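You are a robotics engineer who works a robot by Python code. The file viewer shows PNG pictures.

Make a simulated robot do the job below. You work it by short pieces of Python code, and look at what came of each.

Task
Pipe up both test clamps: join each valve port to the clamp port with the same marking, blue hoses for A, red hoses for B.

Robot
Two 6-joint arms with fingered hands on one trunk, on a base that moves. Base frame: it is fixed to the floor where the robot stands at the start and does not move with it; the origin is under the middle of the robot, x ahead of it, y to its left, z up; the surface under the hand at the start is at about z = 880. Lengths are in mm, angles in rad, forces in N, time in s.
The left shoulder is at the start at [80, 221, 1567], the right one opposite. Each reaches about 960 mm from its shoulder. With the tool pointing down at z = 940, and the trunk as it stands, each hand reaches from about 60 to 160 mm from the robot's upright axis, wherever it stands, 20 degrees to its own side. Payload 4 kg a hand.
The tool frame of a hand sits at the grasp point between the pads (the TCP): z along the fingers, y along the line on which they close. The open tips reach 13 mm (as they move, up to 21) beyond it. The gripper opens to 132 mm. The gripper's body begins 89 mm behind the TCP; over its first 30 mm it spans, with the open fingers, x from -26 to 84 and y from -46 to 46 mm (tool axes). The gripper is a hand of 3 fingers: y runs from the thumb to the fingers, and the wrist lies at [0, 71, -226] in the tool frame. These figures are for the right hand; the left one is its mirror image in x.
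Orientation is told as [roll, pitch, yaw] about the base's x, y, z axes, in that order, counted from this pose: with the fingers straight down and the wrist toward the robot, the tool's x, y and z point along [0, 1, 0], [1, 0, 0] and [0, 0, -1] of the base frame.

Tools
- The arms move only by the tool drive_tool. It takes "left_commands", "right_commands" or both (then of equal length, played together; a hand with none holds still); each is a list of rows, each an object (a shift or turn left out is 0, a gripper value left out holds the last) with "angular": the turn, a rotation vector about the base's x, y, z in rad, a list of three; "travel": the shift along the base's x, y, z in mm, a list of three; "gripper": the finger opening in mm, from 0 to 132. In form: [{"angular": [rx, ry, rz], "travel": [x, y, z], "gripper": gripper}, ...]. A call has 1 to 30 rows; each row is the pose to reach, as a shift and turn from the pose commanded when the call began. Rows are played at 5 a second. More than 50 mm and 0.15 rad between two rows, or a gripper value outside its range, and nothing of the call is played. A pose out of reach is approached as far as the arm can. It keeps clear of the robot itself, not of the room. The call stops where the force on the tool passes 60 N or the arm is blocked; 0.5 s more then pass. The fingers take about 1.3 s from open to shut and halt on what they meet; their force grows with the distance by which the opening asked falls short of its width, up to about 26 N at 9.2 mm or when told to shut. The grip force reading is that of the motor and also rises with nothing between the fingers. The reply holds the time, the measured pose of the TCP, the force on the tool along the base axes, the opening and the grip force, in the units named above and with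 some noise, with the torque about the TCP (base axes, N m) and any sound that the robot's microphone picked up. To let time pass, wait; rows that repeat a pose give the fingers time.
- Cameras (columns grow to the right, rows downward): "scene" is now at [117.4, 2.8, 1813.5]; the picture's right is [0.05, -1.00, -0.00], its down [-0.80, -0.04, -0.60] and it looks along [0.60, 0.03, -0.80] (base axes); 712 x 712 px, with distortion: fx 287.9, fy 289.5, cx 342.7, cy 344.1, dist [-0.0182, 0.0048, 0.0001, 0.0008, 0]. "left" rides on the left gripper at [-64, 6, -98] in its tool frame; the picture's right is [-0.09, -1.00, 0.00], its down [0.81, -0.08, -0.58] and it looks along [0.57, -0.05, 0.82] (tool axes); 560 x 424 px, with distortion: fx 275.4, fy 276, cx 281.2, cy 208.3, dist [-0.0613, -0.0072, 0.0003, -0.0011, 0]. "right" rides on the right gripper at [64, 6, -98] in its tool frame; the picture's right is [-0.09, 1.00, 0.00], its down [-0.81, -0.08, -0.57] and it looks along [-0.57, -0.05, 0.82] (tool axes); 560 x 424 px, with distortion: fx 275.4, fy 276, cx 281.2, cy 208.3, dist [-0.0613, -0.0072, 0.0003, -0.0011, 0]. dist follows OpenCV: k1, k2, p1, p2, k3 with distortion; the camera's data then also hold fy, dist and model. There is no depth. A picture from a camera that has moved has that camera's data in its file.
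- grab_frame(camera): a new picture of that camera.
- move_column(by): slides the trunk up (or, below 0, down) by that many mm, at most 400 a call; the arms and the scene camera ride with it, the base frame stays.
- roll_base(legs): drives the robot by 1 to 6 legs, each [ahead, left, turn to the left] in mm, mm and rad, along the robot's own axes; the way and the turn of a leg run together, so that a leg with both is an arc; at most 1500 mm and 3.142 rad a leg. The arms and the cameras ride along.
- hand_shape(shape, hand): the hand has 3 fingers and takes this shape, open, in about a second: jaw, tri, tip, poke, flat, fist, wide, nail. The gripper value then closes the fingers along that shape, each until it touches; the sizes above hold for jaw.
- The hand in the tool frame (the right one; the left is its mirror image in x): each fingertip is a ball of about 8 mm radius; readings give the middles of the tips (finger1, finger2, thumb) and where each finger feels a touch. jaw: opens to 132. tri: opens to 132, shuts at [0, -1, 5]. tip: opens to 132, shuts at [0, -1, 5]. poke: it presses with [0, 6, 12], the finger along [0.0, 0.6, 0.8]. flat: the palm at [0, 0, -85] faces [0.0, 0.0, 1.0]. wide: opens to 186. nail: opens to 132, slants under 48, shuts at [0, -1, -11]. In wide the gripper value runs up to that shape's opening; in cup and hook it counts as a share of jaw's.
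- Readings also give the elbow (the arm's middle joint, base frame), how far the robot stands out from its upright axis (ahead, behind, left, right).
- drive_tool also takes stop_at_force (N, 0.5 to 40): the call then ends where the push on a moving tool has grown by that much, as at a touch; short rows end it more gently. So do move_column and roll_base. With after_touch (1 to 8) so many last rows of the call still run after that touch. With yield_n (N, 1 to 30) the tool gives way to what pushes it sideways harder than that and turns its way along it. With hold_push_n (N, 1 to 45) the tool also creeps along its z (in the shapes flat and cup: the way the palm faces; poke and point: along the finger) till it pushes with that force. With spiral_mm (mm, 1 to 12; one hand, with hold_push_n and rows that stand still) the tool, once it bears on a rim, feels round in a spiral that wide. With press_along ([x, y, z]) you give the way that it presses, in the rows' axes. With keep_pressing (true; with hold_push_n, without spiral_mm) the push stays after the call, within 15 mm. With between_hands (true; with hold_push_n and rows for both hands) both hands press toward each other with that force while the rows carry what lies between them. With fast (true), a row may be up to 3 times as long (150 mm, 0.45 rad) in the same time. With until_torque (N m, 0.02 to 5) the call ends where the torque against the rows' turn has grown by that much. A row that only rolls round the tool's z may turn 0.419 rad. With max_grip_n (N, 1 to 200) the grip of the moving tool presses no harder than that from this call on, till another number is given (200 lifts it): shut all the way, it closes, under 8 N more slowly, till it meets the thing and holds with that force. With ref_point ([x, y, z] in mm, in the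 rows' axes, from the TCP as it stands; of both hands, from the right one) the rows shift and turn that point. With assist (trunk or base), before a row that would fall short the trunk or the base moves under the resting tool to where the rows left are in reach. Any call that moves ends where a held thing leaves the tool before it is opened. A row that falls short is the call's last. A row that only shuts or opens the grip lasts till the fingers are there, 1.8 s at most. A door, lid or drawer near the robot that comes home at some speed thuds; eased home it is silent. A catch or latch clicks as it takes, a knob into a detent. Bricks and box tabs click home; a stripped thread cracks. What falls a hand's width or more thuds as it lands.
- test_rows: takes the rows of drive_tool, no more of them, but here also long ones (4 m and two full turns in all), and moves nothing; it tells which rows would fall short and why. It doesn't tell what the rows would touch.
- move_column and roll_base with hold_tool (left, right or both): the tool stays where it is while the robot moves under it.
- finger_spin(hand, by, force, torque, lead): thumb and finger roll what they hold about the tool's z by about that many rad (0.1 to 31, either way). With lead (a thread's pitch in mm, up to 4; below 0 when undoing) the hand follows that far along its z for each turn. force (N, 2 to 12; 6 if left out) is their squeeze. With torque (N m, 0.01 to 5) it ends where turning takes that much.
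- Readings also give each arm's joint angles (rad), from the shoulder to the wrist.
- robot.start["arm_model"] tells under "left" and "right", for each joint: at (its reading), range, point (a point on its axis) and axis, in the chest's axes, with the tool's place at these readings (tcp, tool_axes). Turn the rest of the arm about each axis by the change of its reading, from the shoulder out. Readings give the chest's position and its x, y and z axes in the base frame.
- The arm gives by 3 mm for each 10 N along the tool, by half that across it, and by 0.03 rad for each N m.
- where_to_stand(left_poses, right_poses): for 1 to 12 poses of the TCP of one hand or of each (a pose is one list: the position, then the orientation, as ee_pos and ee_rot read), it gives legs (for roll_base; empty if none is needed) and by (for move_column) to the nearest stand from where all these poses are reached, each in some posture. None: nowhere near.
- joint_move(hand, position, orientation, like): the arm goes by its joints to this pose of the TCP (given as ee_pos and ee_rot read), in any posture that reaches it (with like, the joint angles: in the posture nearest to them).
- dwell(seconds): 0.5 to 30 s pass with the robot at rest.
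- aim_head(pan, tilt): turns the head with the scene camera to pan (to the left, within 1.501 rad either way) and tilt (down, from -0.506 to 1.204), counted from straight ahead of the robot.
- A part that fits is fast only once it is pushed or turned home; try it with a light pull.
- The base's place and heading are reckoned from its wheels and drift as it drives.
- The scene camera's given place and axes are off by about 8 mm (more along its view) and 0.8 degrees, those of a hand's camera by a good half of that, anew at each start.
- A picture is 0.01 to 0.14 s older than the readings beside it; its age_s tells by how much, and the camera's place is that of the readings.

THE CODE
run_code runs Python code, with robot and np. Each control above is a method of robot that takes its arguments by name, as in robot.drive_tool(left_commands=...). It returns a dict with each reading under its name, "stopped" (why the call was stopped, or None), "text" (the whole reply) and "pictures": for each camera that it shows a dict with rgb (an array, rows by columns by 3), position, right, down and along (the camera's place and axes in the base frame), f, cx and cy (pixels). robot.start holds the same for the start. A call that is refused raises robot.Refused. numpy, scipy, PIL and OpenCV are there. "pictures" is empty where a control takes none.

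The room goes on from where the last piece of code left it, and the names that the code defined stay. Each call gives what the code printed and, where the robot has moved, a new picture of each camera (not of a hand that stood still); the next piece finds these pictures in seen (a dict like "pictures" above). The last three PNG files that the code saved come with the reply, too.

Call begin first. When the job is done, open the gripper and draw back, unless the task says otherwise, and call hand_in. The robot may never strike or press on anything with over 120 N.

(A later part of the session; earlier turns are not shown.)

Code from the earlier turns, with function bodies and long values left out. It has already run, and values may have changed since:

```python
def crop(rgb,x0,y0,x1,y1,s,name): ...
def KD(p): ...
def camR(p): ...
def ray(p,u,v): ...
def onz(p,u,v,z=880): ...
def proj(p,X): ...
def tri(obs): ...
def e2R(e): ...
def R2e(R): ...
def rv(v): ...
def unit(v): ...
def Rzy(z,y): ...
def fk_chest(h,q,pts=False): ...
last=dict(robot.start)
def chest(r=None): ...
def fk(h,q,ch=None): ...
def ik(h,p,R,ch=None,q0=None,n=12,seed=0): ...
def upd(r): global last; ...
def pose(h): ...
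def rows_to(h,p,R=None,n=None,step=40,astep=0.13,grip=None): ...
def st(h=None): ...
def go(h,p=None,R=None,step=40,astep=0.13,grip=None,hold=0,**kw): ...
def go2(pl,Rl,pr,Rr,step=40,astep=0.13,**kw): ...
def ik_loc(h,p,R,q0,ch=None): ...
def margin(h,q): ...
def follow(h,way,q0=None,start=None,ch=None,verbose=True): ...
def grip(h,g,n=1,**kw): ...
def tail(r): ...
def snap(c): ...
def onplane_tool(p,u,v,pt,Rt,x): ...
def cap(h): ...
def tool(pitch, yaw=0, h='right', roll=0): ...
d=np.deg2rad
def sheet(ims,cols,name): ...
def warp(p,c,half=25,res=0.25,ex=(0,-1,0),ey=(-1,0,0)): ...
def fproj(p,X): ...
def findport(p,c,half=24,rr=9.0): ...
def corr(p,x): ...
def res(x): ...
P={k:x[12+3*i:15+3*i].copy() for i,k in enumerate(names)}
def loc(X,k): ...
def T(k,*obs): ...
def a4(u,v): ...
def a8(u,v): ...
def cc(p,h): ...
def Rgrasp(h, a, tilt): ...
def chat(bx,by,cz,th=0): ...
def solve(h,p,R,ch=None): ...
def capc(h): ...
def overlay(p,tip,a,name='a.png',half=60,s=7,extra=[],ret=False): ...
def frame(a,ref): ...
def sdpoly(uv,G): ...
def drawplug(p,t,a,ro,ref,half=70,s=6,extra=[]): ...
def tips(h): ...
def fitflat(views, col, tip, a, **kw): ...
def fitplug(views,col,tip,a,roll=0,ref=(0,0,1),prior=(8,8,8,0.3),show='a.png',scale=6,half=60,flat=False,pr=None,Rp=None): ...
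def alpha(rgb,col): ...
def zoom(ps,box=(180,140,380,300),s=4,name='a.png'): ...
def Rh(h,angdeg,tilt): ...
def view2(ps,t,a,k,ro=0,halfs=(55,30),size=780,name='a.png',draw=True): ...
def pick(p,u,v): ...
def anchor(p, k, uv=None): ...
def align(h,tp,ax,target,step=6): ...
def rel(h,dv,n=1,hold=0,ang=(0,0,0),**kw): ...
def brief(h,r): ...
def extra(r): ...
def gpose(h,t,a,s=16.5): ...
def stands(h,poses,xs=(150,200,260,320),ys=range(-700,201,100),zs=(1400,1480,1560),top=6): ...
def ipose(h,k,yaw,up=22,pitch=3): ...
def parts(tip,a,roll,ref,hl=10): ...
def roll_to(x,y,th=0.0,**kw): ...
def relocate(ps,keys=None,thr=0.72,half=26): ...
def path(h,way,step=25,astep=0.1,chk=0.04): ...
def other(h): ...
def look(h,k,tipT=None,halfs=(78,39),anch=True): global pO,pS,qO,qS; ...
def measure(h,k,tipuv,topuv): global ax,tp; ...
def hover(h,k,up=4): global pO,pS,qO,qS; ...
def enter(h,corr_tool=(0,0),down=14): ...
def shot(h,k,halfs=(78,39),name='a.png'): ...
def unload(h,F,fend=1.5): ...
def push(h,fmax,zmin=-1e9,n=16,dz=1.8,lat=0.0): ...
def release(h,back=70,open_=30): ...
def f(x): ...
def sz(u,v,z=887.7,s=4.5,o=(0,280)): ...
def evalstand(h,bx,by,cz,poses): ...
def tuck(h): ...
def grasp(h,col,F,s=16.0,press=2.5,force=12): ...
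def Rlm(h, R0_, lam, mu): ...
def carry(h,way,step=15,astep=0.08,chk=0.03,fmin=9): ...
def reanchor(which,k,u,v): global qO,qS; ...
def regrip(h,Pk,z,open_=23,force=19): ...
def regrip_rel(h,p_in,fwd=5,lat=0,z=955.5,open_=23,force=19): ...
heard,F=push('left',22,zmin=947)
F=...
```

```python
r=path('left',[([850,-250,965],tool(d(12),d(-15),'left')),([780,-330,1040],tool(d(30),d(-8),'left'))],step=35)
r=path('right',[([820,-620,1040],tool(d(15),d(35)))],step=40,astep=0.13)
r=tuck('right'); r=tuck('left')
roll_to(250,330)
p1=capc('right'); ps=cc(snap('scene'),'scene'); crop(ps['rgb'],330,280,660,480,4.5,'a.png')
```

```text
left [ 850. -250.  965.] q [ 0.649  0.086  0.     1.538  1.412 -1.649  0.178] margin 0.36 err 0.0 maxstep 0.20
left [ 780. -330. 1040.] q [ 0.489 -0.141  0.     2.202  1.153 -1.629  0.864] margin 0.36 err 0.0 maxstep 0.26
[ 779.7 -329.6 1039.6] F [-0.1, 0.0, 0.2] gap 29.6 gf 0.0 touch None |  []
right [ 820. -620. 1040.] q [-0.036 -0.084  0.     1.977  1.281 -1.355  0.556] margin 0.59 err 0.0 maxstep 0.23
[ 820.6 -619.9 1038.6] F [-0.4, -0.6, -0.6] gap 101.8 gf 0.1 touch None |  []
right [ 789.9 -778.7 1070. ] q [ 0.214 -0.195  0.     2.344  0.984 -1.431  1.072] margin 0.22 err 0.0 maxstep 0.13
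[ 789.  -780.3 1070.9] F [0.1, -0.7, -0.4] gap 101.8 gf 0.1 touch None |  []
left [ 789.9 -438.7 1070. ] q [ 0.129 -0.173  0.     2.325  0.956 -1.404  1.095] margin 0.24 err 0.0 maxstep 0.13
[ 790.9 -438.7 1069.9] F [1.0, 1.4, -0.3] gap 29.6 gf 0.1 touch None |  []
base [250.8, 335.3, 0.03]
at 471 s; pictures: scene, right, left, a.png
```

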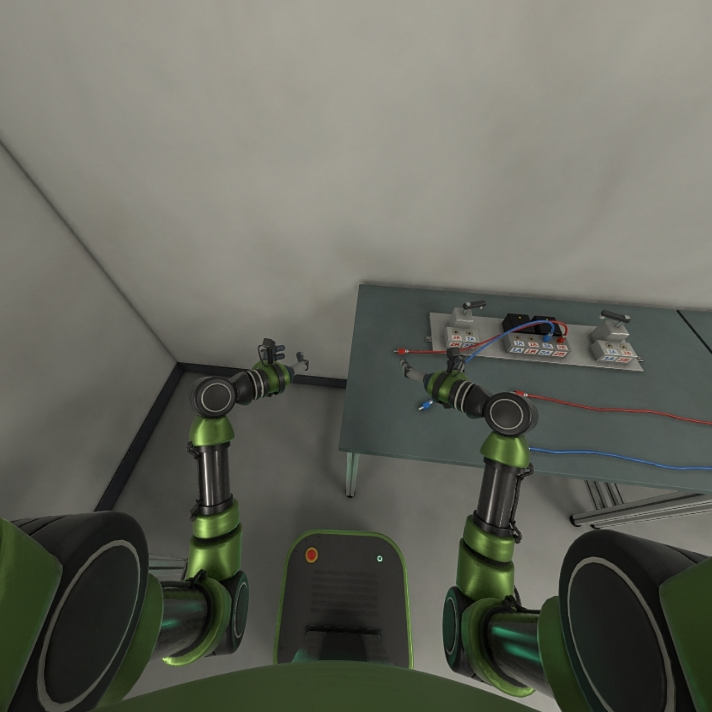

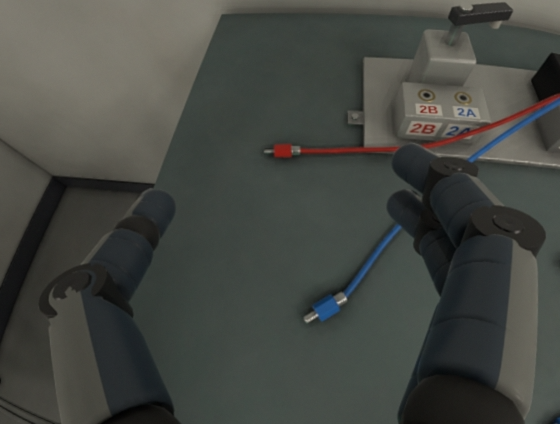

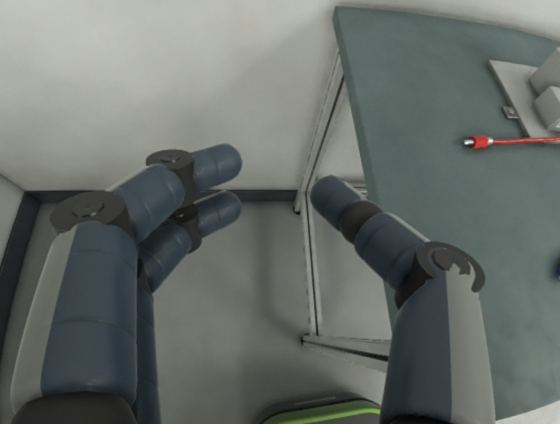

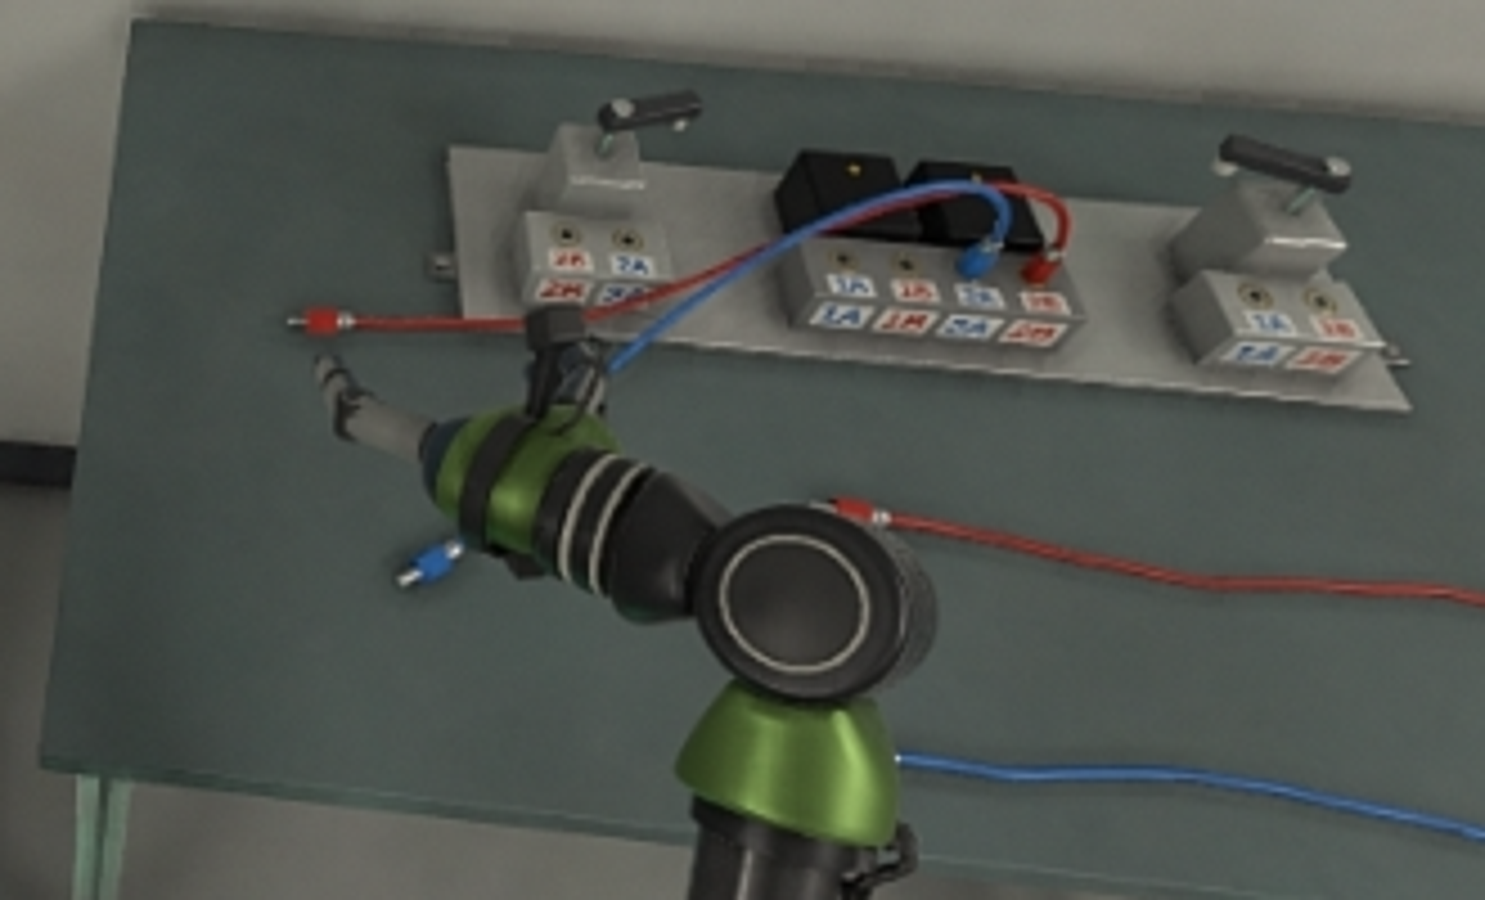

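```python
def rigid(obs):
    A=np.array([P[k][:2] for k in obs]); B=np.array([obs[k][:2] for k in obs]); a0,b0=A.mean(0),B.mean(0)
    H=(A-a0).T@(B-b0); th=np.arctan2(H[0,1]-H[1,0],H[0,0]+H[1,1]); Q=rv([0,0,th])[:2,:2]
    for k in P: P[k][:2]=Q@(P[k][:2]-a0)+b0
    print('rigid: shift',b0-a0,'turn',round(th,4),'res',np.abs(np.array([P[k][:2] for k in obs])-B).max().round(1))
def scene_anchor(ps,picks,o,s):
    rigid({k:onz(ps,o[0]+u/s-.5,o[1]+v/s-.5,P[k][2]) for k,(u,v) in picks.items()})
scene_anchor(ps,dict(c2B=(567,234),c2A=(628,240),v1A=(843,259),v1B=(907,265),c1A=(1256,296),c1B=(1320,302)),(330,280),4.5)
relocate([p1],['c2B','c2A'],thr=0.65)
t0_=onz(p1,305,320,887.7); r0_=onz(p1,346,295,887.7)
F1=fitflat([p1],'blue',t0_,t0_-r0_,show=None); ang=np.degrees(np.arctan2(F1[1][1],F1[1][0])); print(F1,ang)
g,Rg=gpose('right',*F1[:2])
print(P['c2A'],P['v2A'])
for bx,by in [(250,335),(320,335),(345,420),(345,250)]:
    ch=chat(bx,by,1401)
    print(bx,by,[solve('right',p,R,ch) for p,R in [(g,Rg),(g+[0,0,80],Rg),ipose('right','c2A',-50,0)]])
```

```text
rigid: shift [1.394 4.101] turn 0.0242 res 0.7
   c2B 0.75 [0.75 4.75 0.  ]
shift [0.75 4.75 0.  ]
(array([740.074, 151.46 , 887.697]), array([-0.598,  0.801, -0.   ]), np.float64(0.15017955602472988), 0.09315642881143096) 126.76178711934814
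[998.425 -25.734 928.492] [ 986.631 -265.642  927.83 ]
250 335 [array([ 0.081,  0.007,  0.   ,  1.946,  0.445, -1.412,  2.473]), array([ 0.081,  0.091,  0.   ,  2.1  ,  0.44 , -1.626,  2.574]), array([ 0.013,  0.241,  0.   ,  1.219, -1.96 , -0.173, -2.707])]
320 335 [array([ 0.099, -0.177,  0.   ,  2.135,  0.454, -1.423,  2.459]), array([ 0.099, -0.084,  0.   ,  2.299,  0.451, -1.654,  2.571]), array([ 0.016,  0.04 ,  0.   ,  1.475, -1.644, -0.158, -3.026])]
345 420 [array([ 0.395, -0.187,  0.   ,  2.143,  0.585, -1.559,  2.22 ]), array([ 0.395, -0.094,  0.   ,  2.308,  0.599, -1.773,  2.365]), array([ 0.244,  0.002,  0.   ,  1.518,  1.667, -0.07 , -0.066])]
345 250 [array([-0.197, -0.235,  0.   ,  2.186,  0.291, -1.316,  2.717]), array([-0.197, -0.141,  0.   ,  2.354,  0.281, -1.569,  2.792]), array([-0.211, -0.006,  0.   ,  1.527, -1.577, -0.385, -3.084])]
at 471 s; pictures: none, as the robot has not moved
```

```python
roll_to(332,552,th=last['robot x, y, heading'][2])
r=path('right',[([790,220,1040],Rh('right',150,-35)),(g+[0,0,80],Rg)],step=35,astep=0.13,chk=0.02); grip('right',40)
p1=capc('right'); F1=fitflat([p1],'blue',F1[0],F1[1],show=None); print(F1)
F1=grasp('right','blue',F1,s=18.5,press=2.5); REF=snap('right')
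```

```text
base [330.5, 551.8, 0.033]
right [ 790.  220. 1040.] q [ 0.488 -0.171  0.     2.465  0.659 -1.627  1.683] margin 0.10 err 0.0 maxstep 0.11
right [758.148 127.266 975.   ] q [ 0.749  0.114  0.     2.07   0.727 -1.909  2.131] margin 0.10 err 0.0 maxstep 0.10
[758.5 129.4 973.6] F [0.2, -0.7, -0.3] gap 101.8 gf 0.0 touch None |  []
  >> None | left_mean force: [-0.05, 0.03, 0.11] | right_mean force: [0.08, -0.06, 0.04]
(array([742.883, 156.152, 887.689]), array([-0.585,  0.811, -0.   ]), np.float64(0.032357545757253234), 0.09291660051292465)
fit (array([742.106, 155.998, 887.661]), array([-0.586,  0.811, -0.   ]), np.float64(0.14988133507465645), 0.1216427066149211)
[761.4 127.6 895.3] F [-1.0, 0.1, 0.5] gap 28.3 gf 0.0 touch [None, None, [2.4, -25.4, 15.0]] | stopped in row 11 (right hand): the force on the tool changed by as mu []
[[11.2, 21.6, 5.2], [-12.4, 20.3, 5.1], [0.1, -22.1, 3.6]]
offset in tool [-2.118 -0.995  0.3  ]
[761.2 128.  895.5] F [-1.06, -0.42, 3.77] gap 22.5 gf 0.1 touch [None, [-11.3, 18.6, 14.9], [1.5, -21.6, 14.9]] |  []
[[11.4, 18.5, 4.4], [-12.0, 20.5, 5.7], [0.1, -19.5, 4.8]]
[761.4 127.9 895.3] F [0.6, 0.9, 3.13] gap 11.4 gf 11.8 touch [[11.8, 7.7, 5.4], [-10.5, 7.8, 7.3], [-0.2, -9.1, 6.9]] |  []
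[[12.0, 11.6, 5.3], [-12.4, 13.0, 4.5], [-0.3, -13.1, 4.6]]
[760.1 128.2 912.5] F [-0.6, -0.6, 0.4] gap 11.7 gf 11.8 touch [[12.1, 7.5, 5.9], [-11.3, 8.2, 7.2], [-0.5, -9.2, 7.2]] |  []
[[12.0, 11.6, 5.3], [-12.4, 13.0, 4.5], [-0.3, -13.1, 4.6]]
at 489 s; pictures: scene, right, left, b.png, a.png
```

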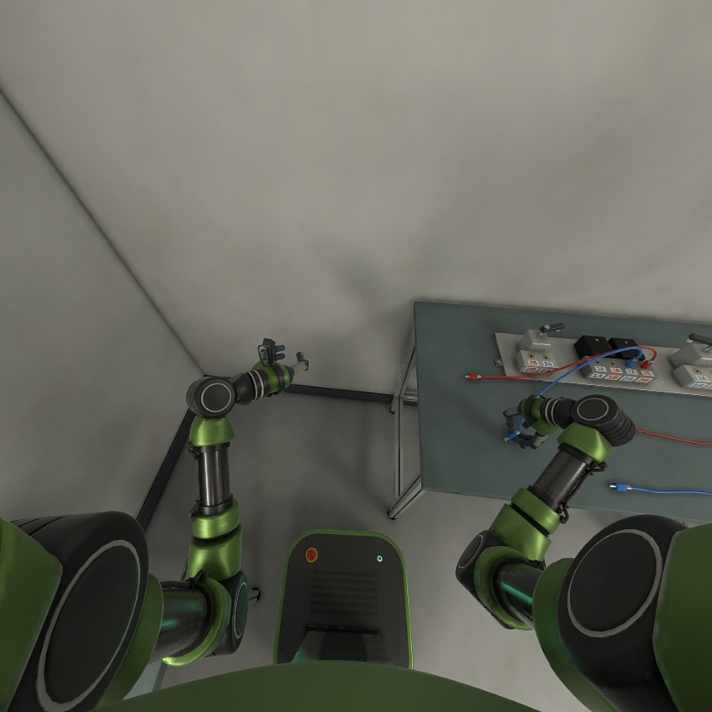

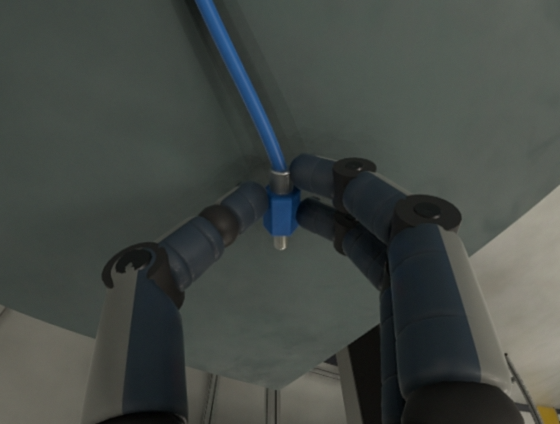

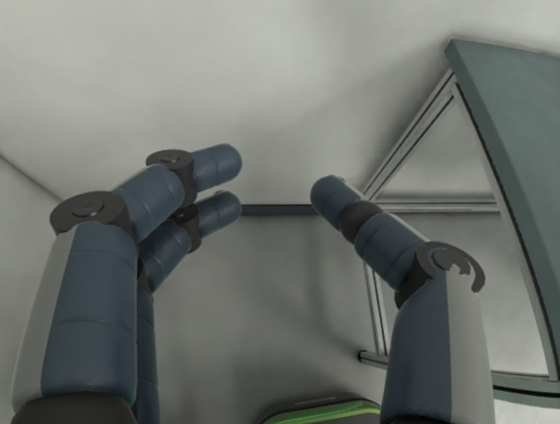

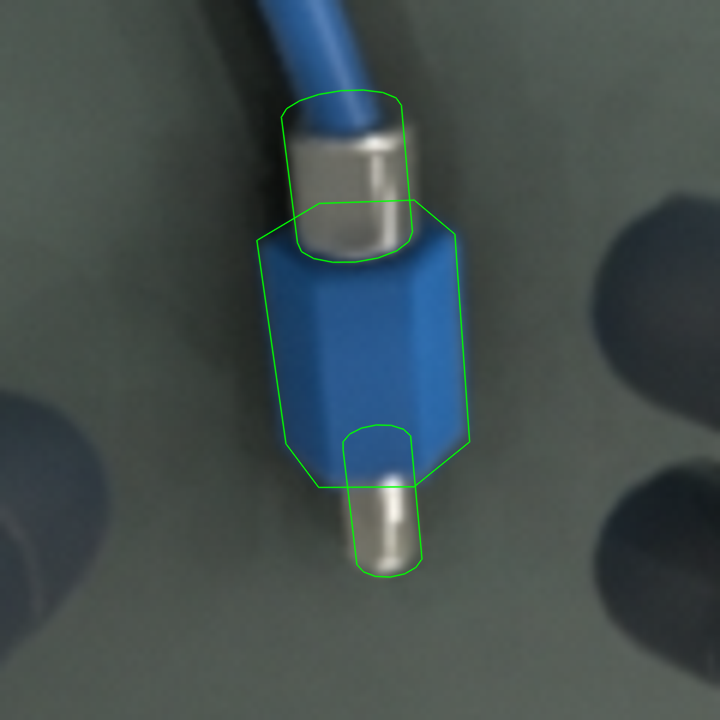

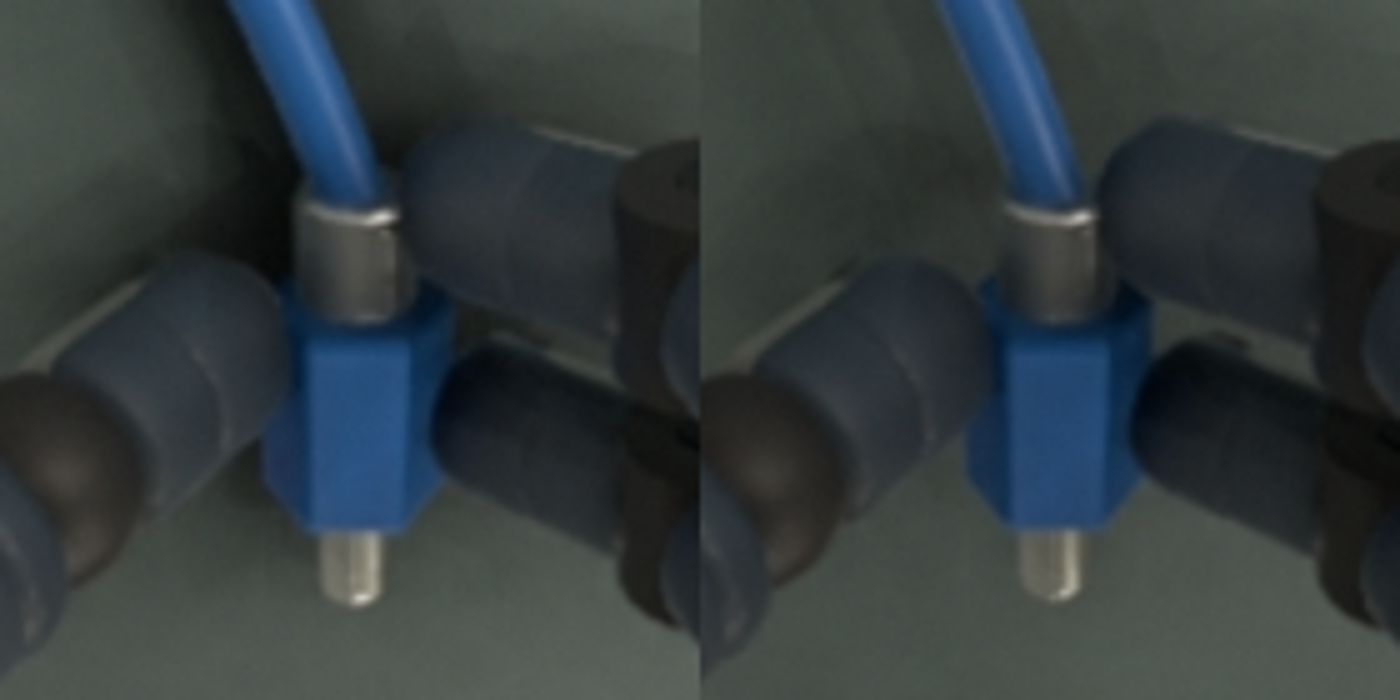

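```python
import time
print(P)
print(pose('right'))
```

```text
{'c2B': array([1000.599,   18.248,  928.484]), 'c2A': array([998.425, -25.734, 928.492]), 'v1A': array([ 991.022, -177.677,  928.028]), 'v1B': array([ 988.743, -221.629,  928.016]), 'v2A': array([ 986.631, -265.642,  927.83 ]), 'v2B': array([ 984.445, -309.696,  927.721]), 'c1A': array([ 977.008, -461.636,  927.2  ]), 'c1B': array([ 975.119, -505.67 ,  926.754])}
(array([760.1, 128.2, 912.5]), array([[ 0.579, -0.815, -0.003],
       [-0.815, -0.579,  0.002],
       [-0.003,  0.001, -1.   ]]))
at 489 s; pictures: none, as the robot has not moved
```

```python
from PIL import Image
ps=snap('scene'); Image.fromarray(ps['rgb']).resize((1424,1424),Image.LANCZOS).save('a.png')
pr=snap('right'); Image.fromarray(pr['rgb']).resize((1120,848),Image.LANCZOS).save('b.png')
```

```text
at 489 s; pictures: a.png, b.png
```

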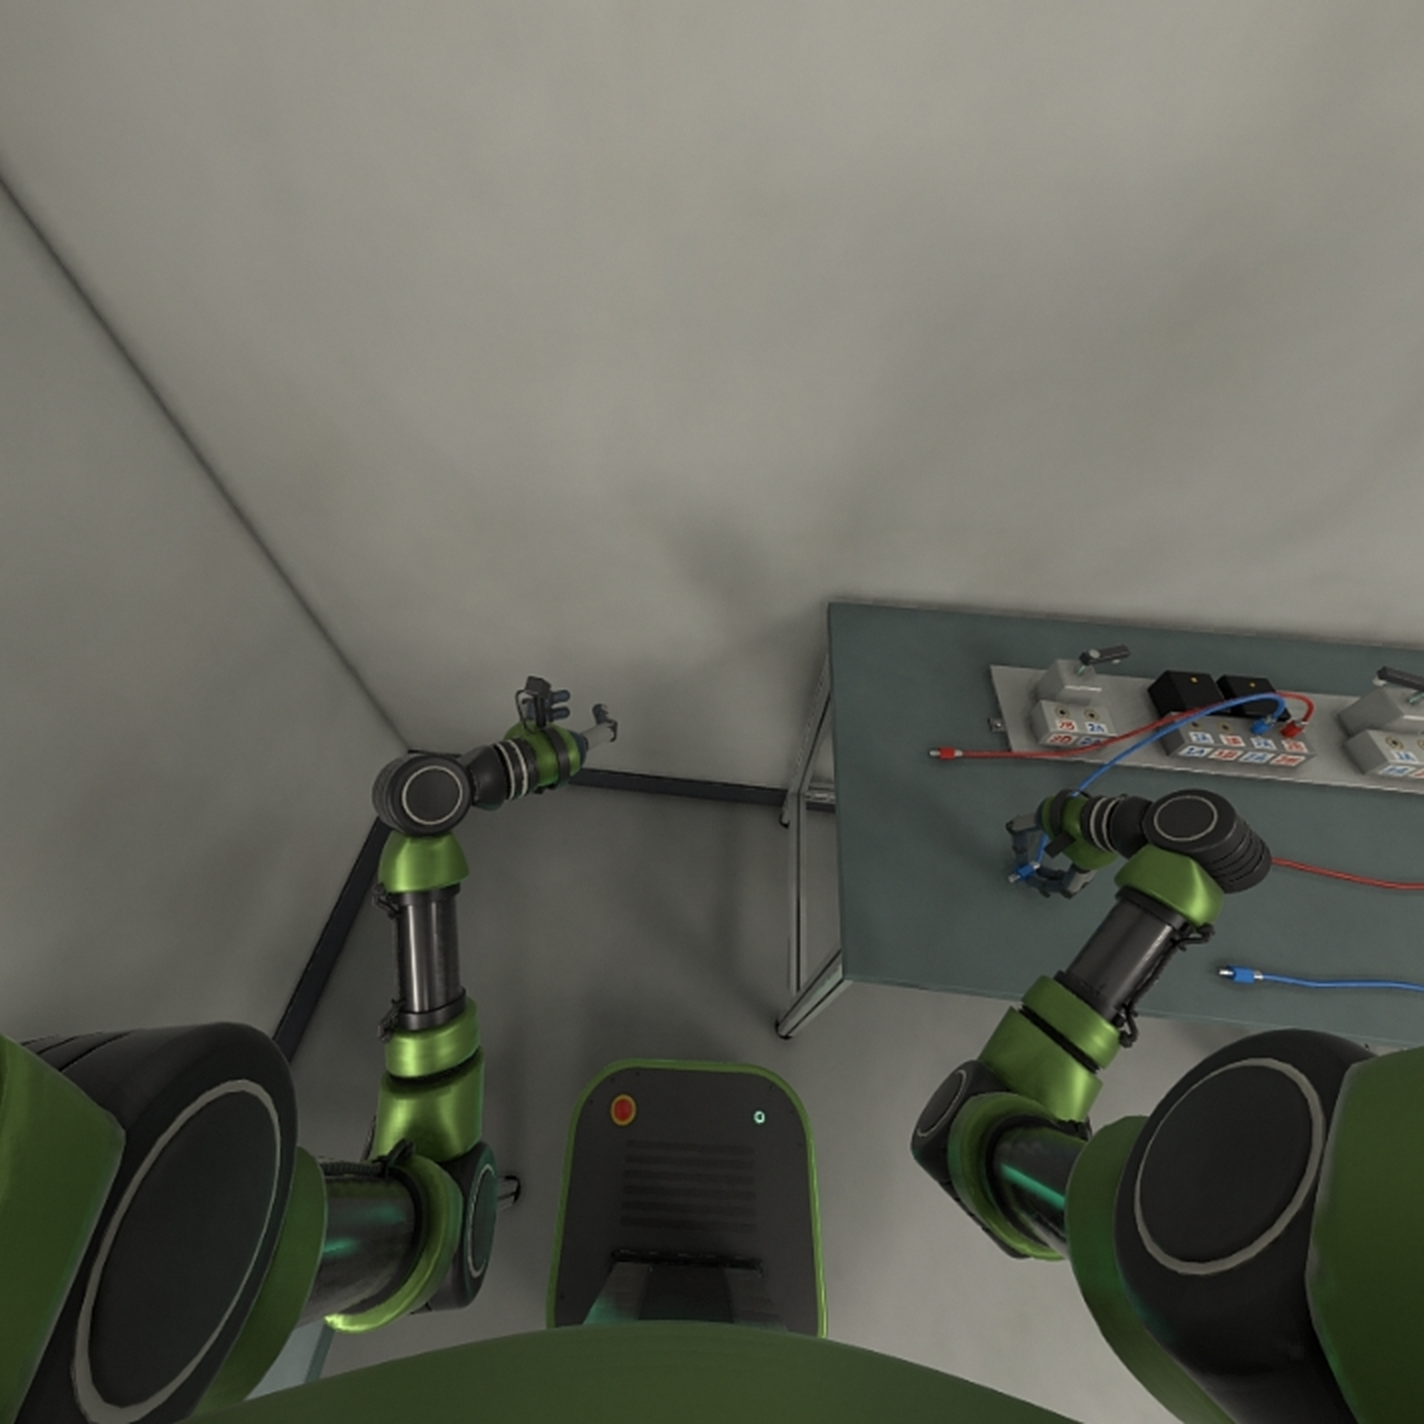

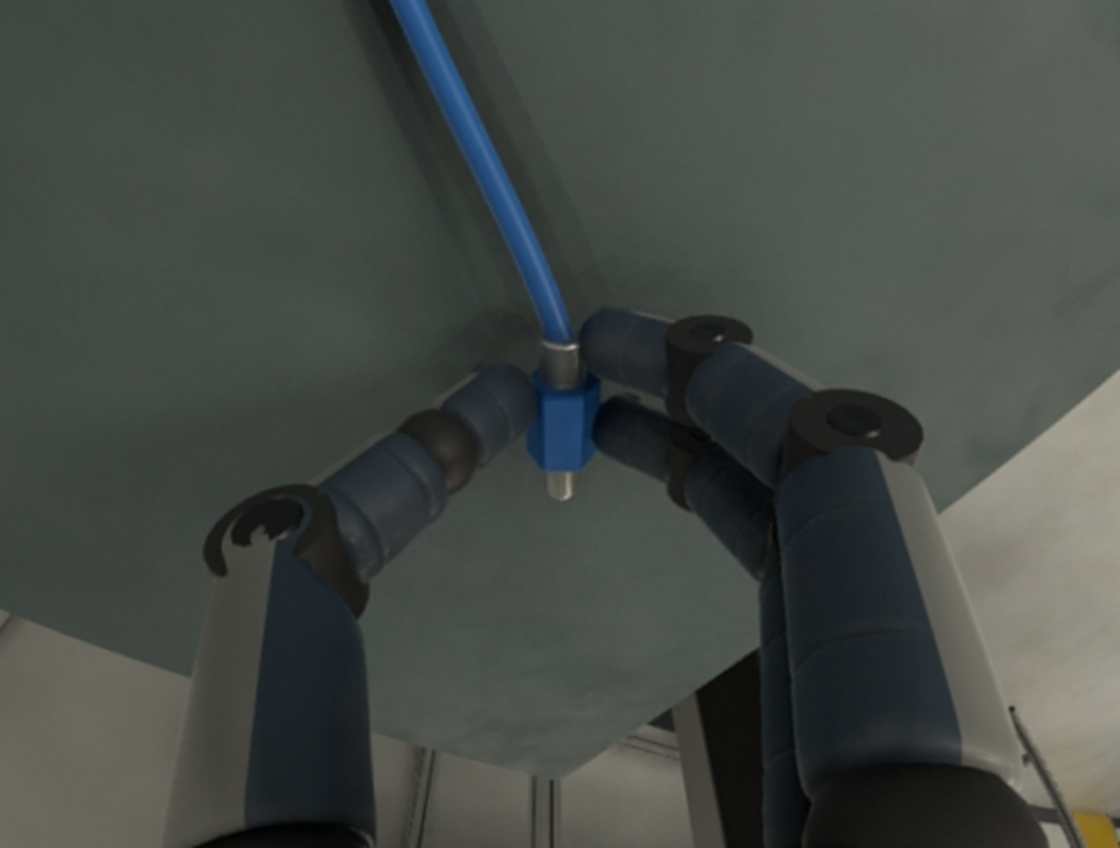

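```python
crop(ps['rgb'],450,300,712,460,6,'a.png')
print(last['right_joint angles'], last['robot x, y, heading'])
way=[([800,90,950],Rh('right',130,-15)),([840,50,990],Rh('right',130,-35)),([885,10,1020],Rh('right',130,-60)),([930,-10,1030],Rh('right',130,-80)),(ipose('right','c2A',-50,up=50)),(ipose('right','c2A',-50,up=0))]
o=follow('right',way)
```

```text
[0.745, 0.035, 0.0, 1.974, 0.689, -1.759, 2.032] [330.5, 551.8, 0.033]
right [800.  90. 950.] q [ 0.725  0.079  0.     2.009  0.642 -1.67   1.86 ] margin 0.29 err 0.0 maxstep 0.09
right [840.  50. 990.] q [ 0.705  0.054  0.     2.062  0.58  -1.42   1.666] margin 0.41 err 0.0 maxstep 0.09
right [ 885.   10. 1020.] q [ 0.678  0.     0.     1.992  0.616 -0.973  1.318] margin 0.51 err 0.0 maxstep 0.16
right [ 930.  -10. 1030.] q [ 0.634  0.022  0.     1.778  0.894 -0.566  0.81 ] margin 0.63 err 0.0 maxstep 0.22
right [ 992.44   -18.602 1011.023] q [ 0.568  0.163  0.     1.472  1.29  -0.378  0.318] margin 0.93 err 0.0 maxstep 0.30
right [992.44  -18.602 961.023] q [ 0.568  0.18   0.     1.303  1.682 -0.365 -0.101] margin 1.17 err 0.0 maxstep 0.22
at 489 s; pictures: a.png
```

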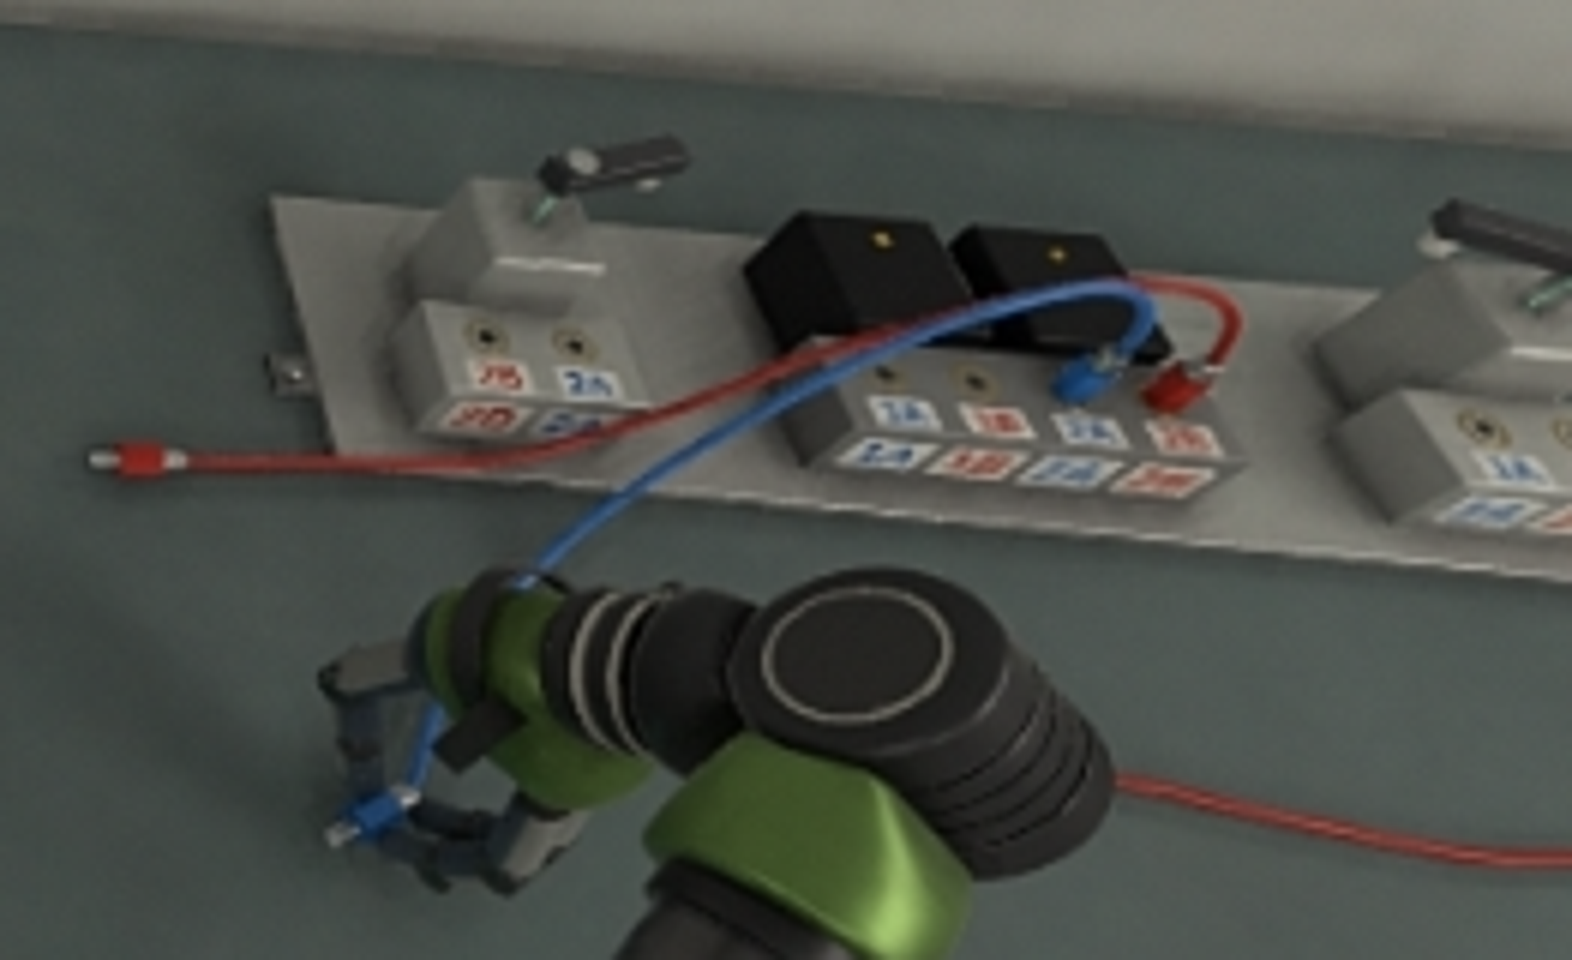

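```python
r=carry('right',[([780,110,930],Rh('right',130,-6)),([800,90,950],Rh('right',130,-15)),([840,50,985],Rh('right',130,-35))])
def sc(box=(450,280,712,480),s=6,name='a.png'):
    global ps
    ps=snap('scene'); crop(ps['rgb'],*box,s,name)
sc()
```

```text
right [780. 110. 930.] q [ 0.734  0.081  0.     1.965  0.681 -1.755  1.934] margin 0.25 err 0.0 maxstep 0.10
right [800.  90. 950.] q [ 0.725  0.08   0.     2.009  0.642 -1.67   1.86 ] margin 0.29 err 0.0 maxstep 0.04
right [840.  50. 985.] q [ 0.705  0.048  0.     2.053  0.582 -1.408  1.658] margin 0.42 err 0.0 maxstep 0.10
[781.7 109.6 928.7] F [-0.1, -0.4, -0.4] gap 11.8 gf 11.8 touch [[11.8, 7.1, 5.8], [-10.7, 8.1, 6.9], [-1.1, -9.0, 6.9]] |  []
[799.1  90.3 951.2] F [-0.4, -0.3, 0.4] gap 12.0 gf 12.0 touch [[12.1, 6.5, 6.1], [-10.7, 8.4, 7.1], [-1.2, -9.1, 7.7]] |  []
[842.4  50.8 985.5] F [-0.1, -0.5, -0.2] gap 12.0 gf 12.3 touch [[12.0, 6.7, 5.8], [-11.2, 8.4, 7.2], [-0.6, -8.7, 7.3]] |  []
at 493 s; pictures: scene, right, c.png, a.png
```

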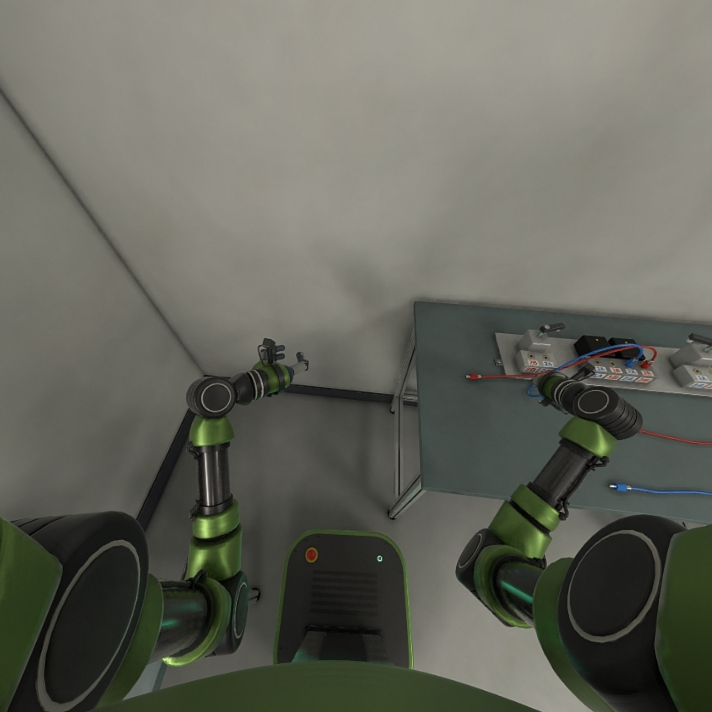

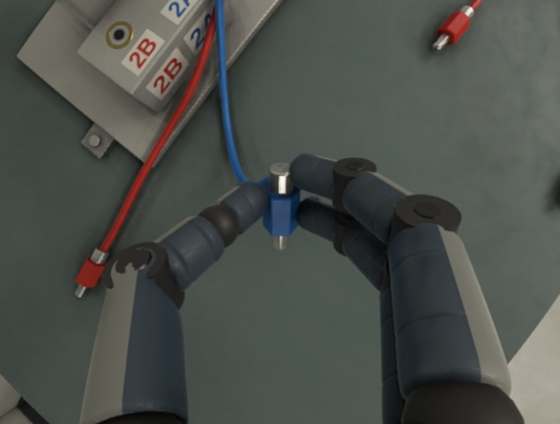

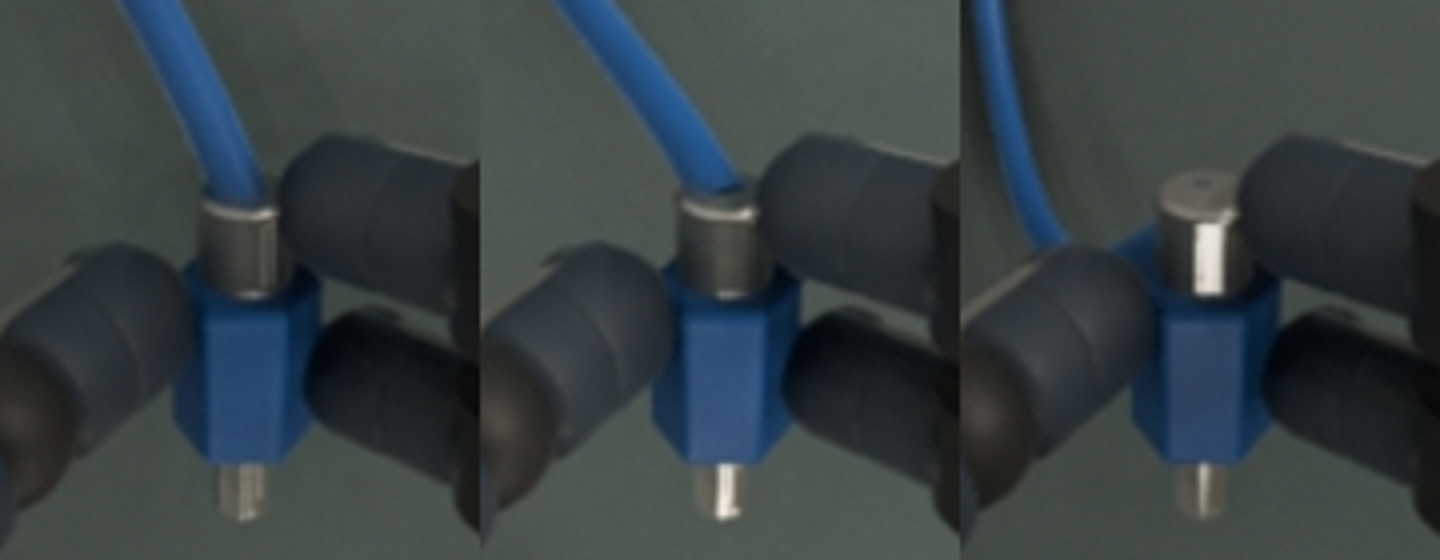

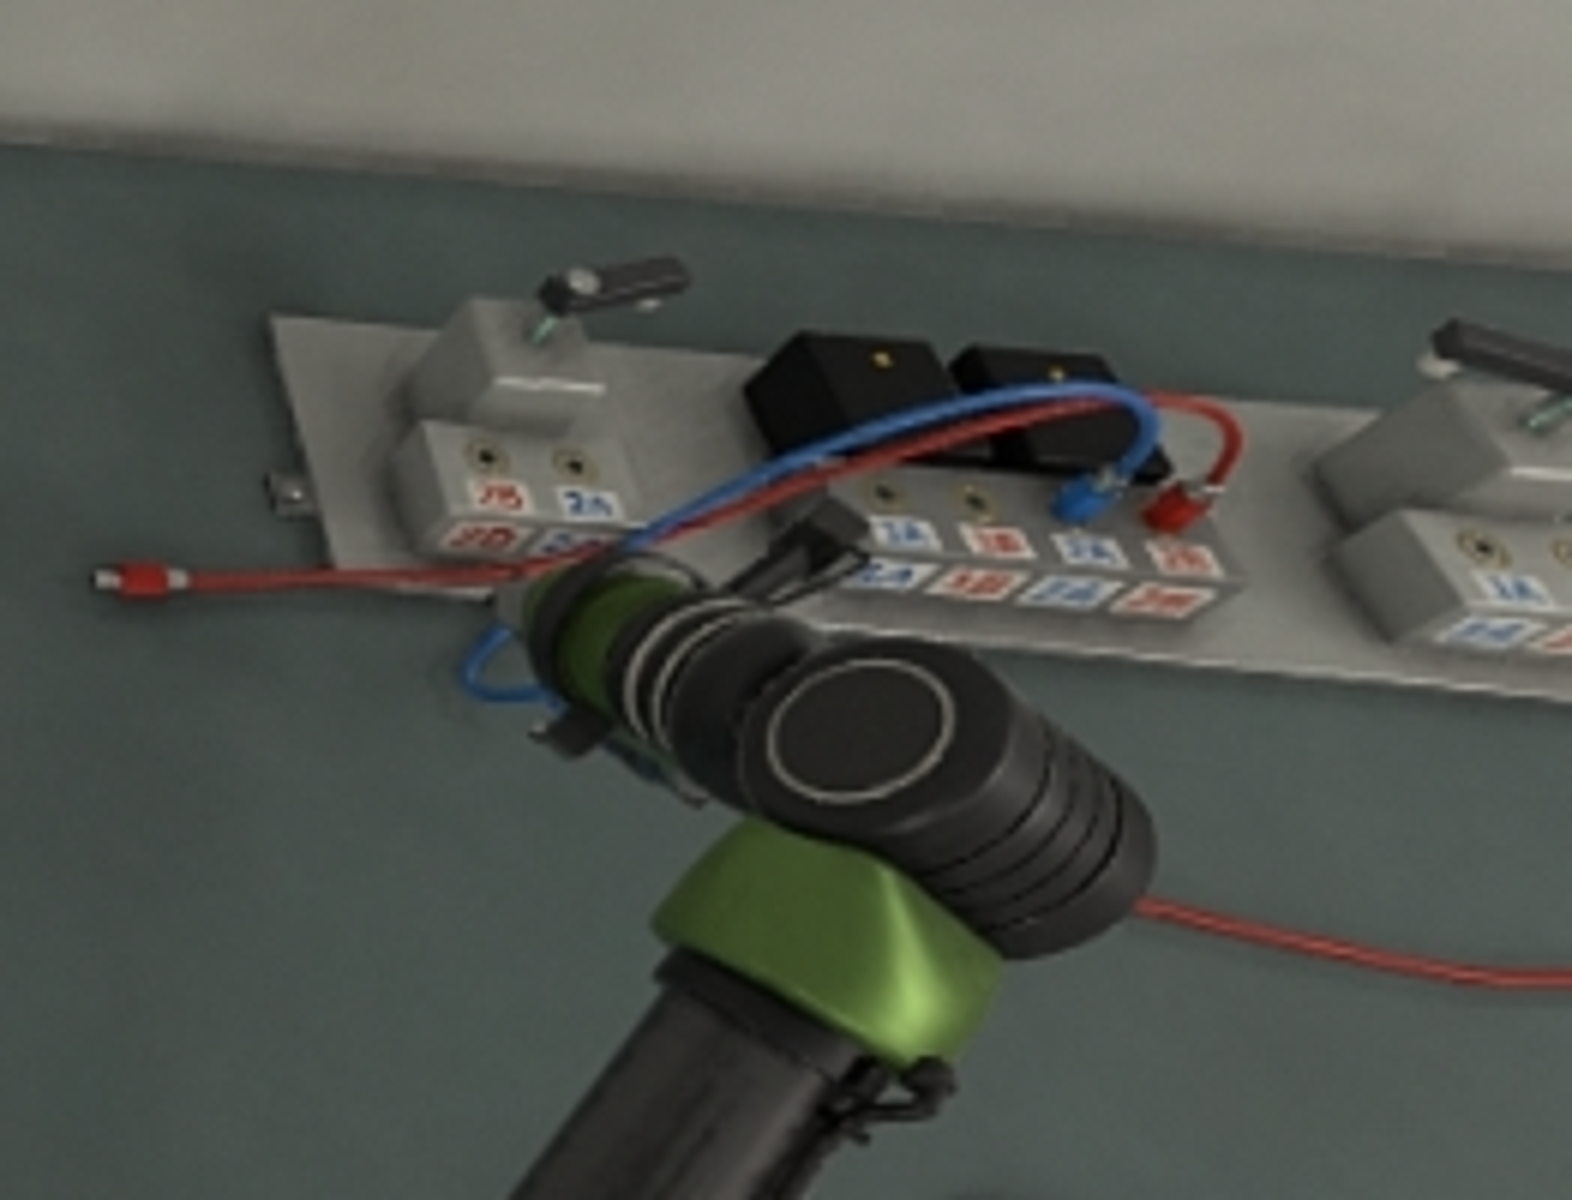

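```python
r=carry('right',[([805,90,955],Rh('right',130,-18)),([770,130,925],Rh('right',128,-8)),([750,150,908],Rh('right',126,0))])
sc()
```

```text
right [805.  90. 955.] q [ 0.711  0.063  0.     2.034  0.626 -1.631  1.84 ] margin 0.38 err 0.0 maxstep 0.11
right [770. 130. 925.] q [ 0.702 -0.002  0.     2.042  0.647 -1.689  1.954] margin 0.32 err 0.0 maxstep 0.06
right [750. 150. 908.] q [ 0.712 -0.015  0.     2.012  0.68  -1.738  2.041] margin 0.27 err 0.0 maxstep 0.09
[802.8  90.7 953.2] F [0.3, 0.3, -0.7] gap 12.0 gf 12.3 touch [[12.2, 7.2, 6.1], [-11.1, 8.0, 7.1], [-1.1, -9.4, 6.7]] |  []
[771.1 129.7 925.6] F [0.5, 0.2, -0.5] gap 11.4 gf 11.8 touch [[11.3, 6.2, 5.8], [-11.1, 8.4, 6.7], [-0.4, -8.8, 6.9]] |  []
[748.8 150.7 908.6] F [0.0, 0.1, -0.7] gap 11.3 gf 12.3 touch [[12.1, 6.2, 6.3], [-11.4, 7.8, 6.5], [-1.1, -9.4, 6.7]] |  []
at 497 s; pictures: scene, right, c.png, a.png
```

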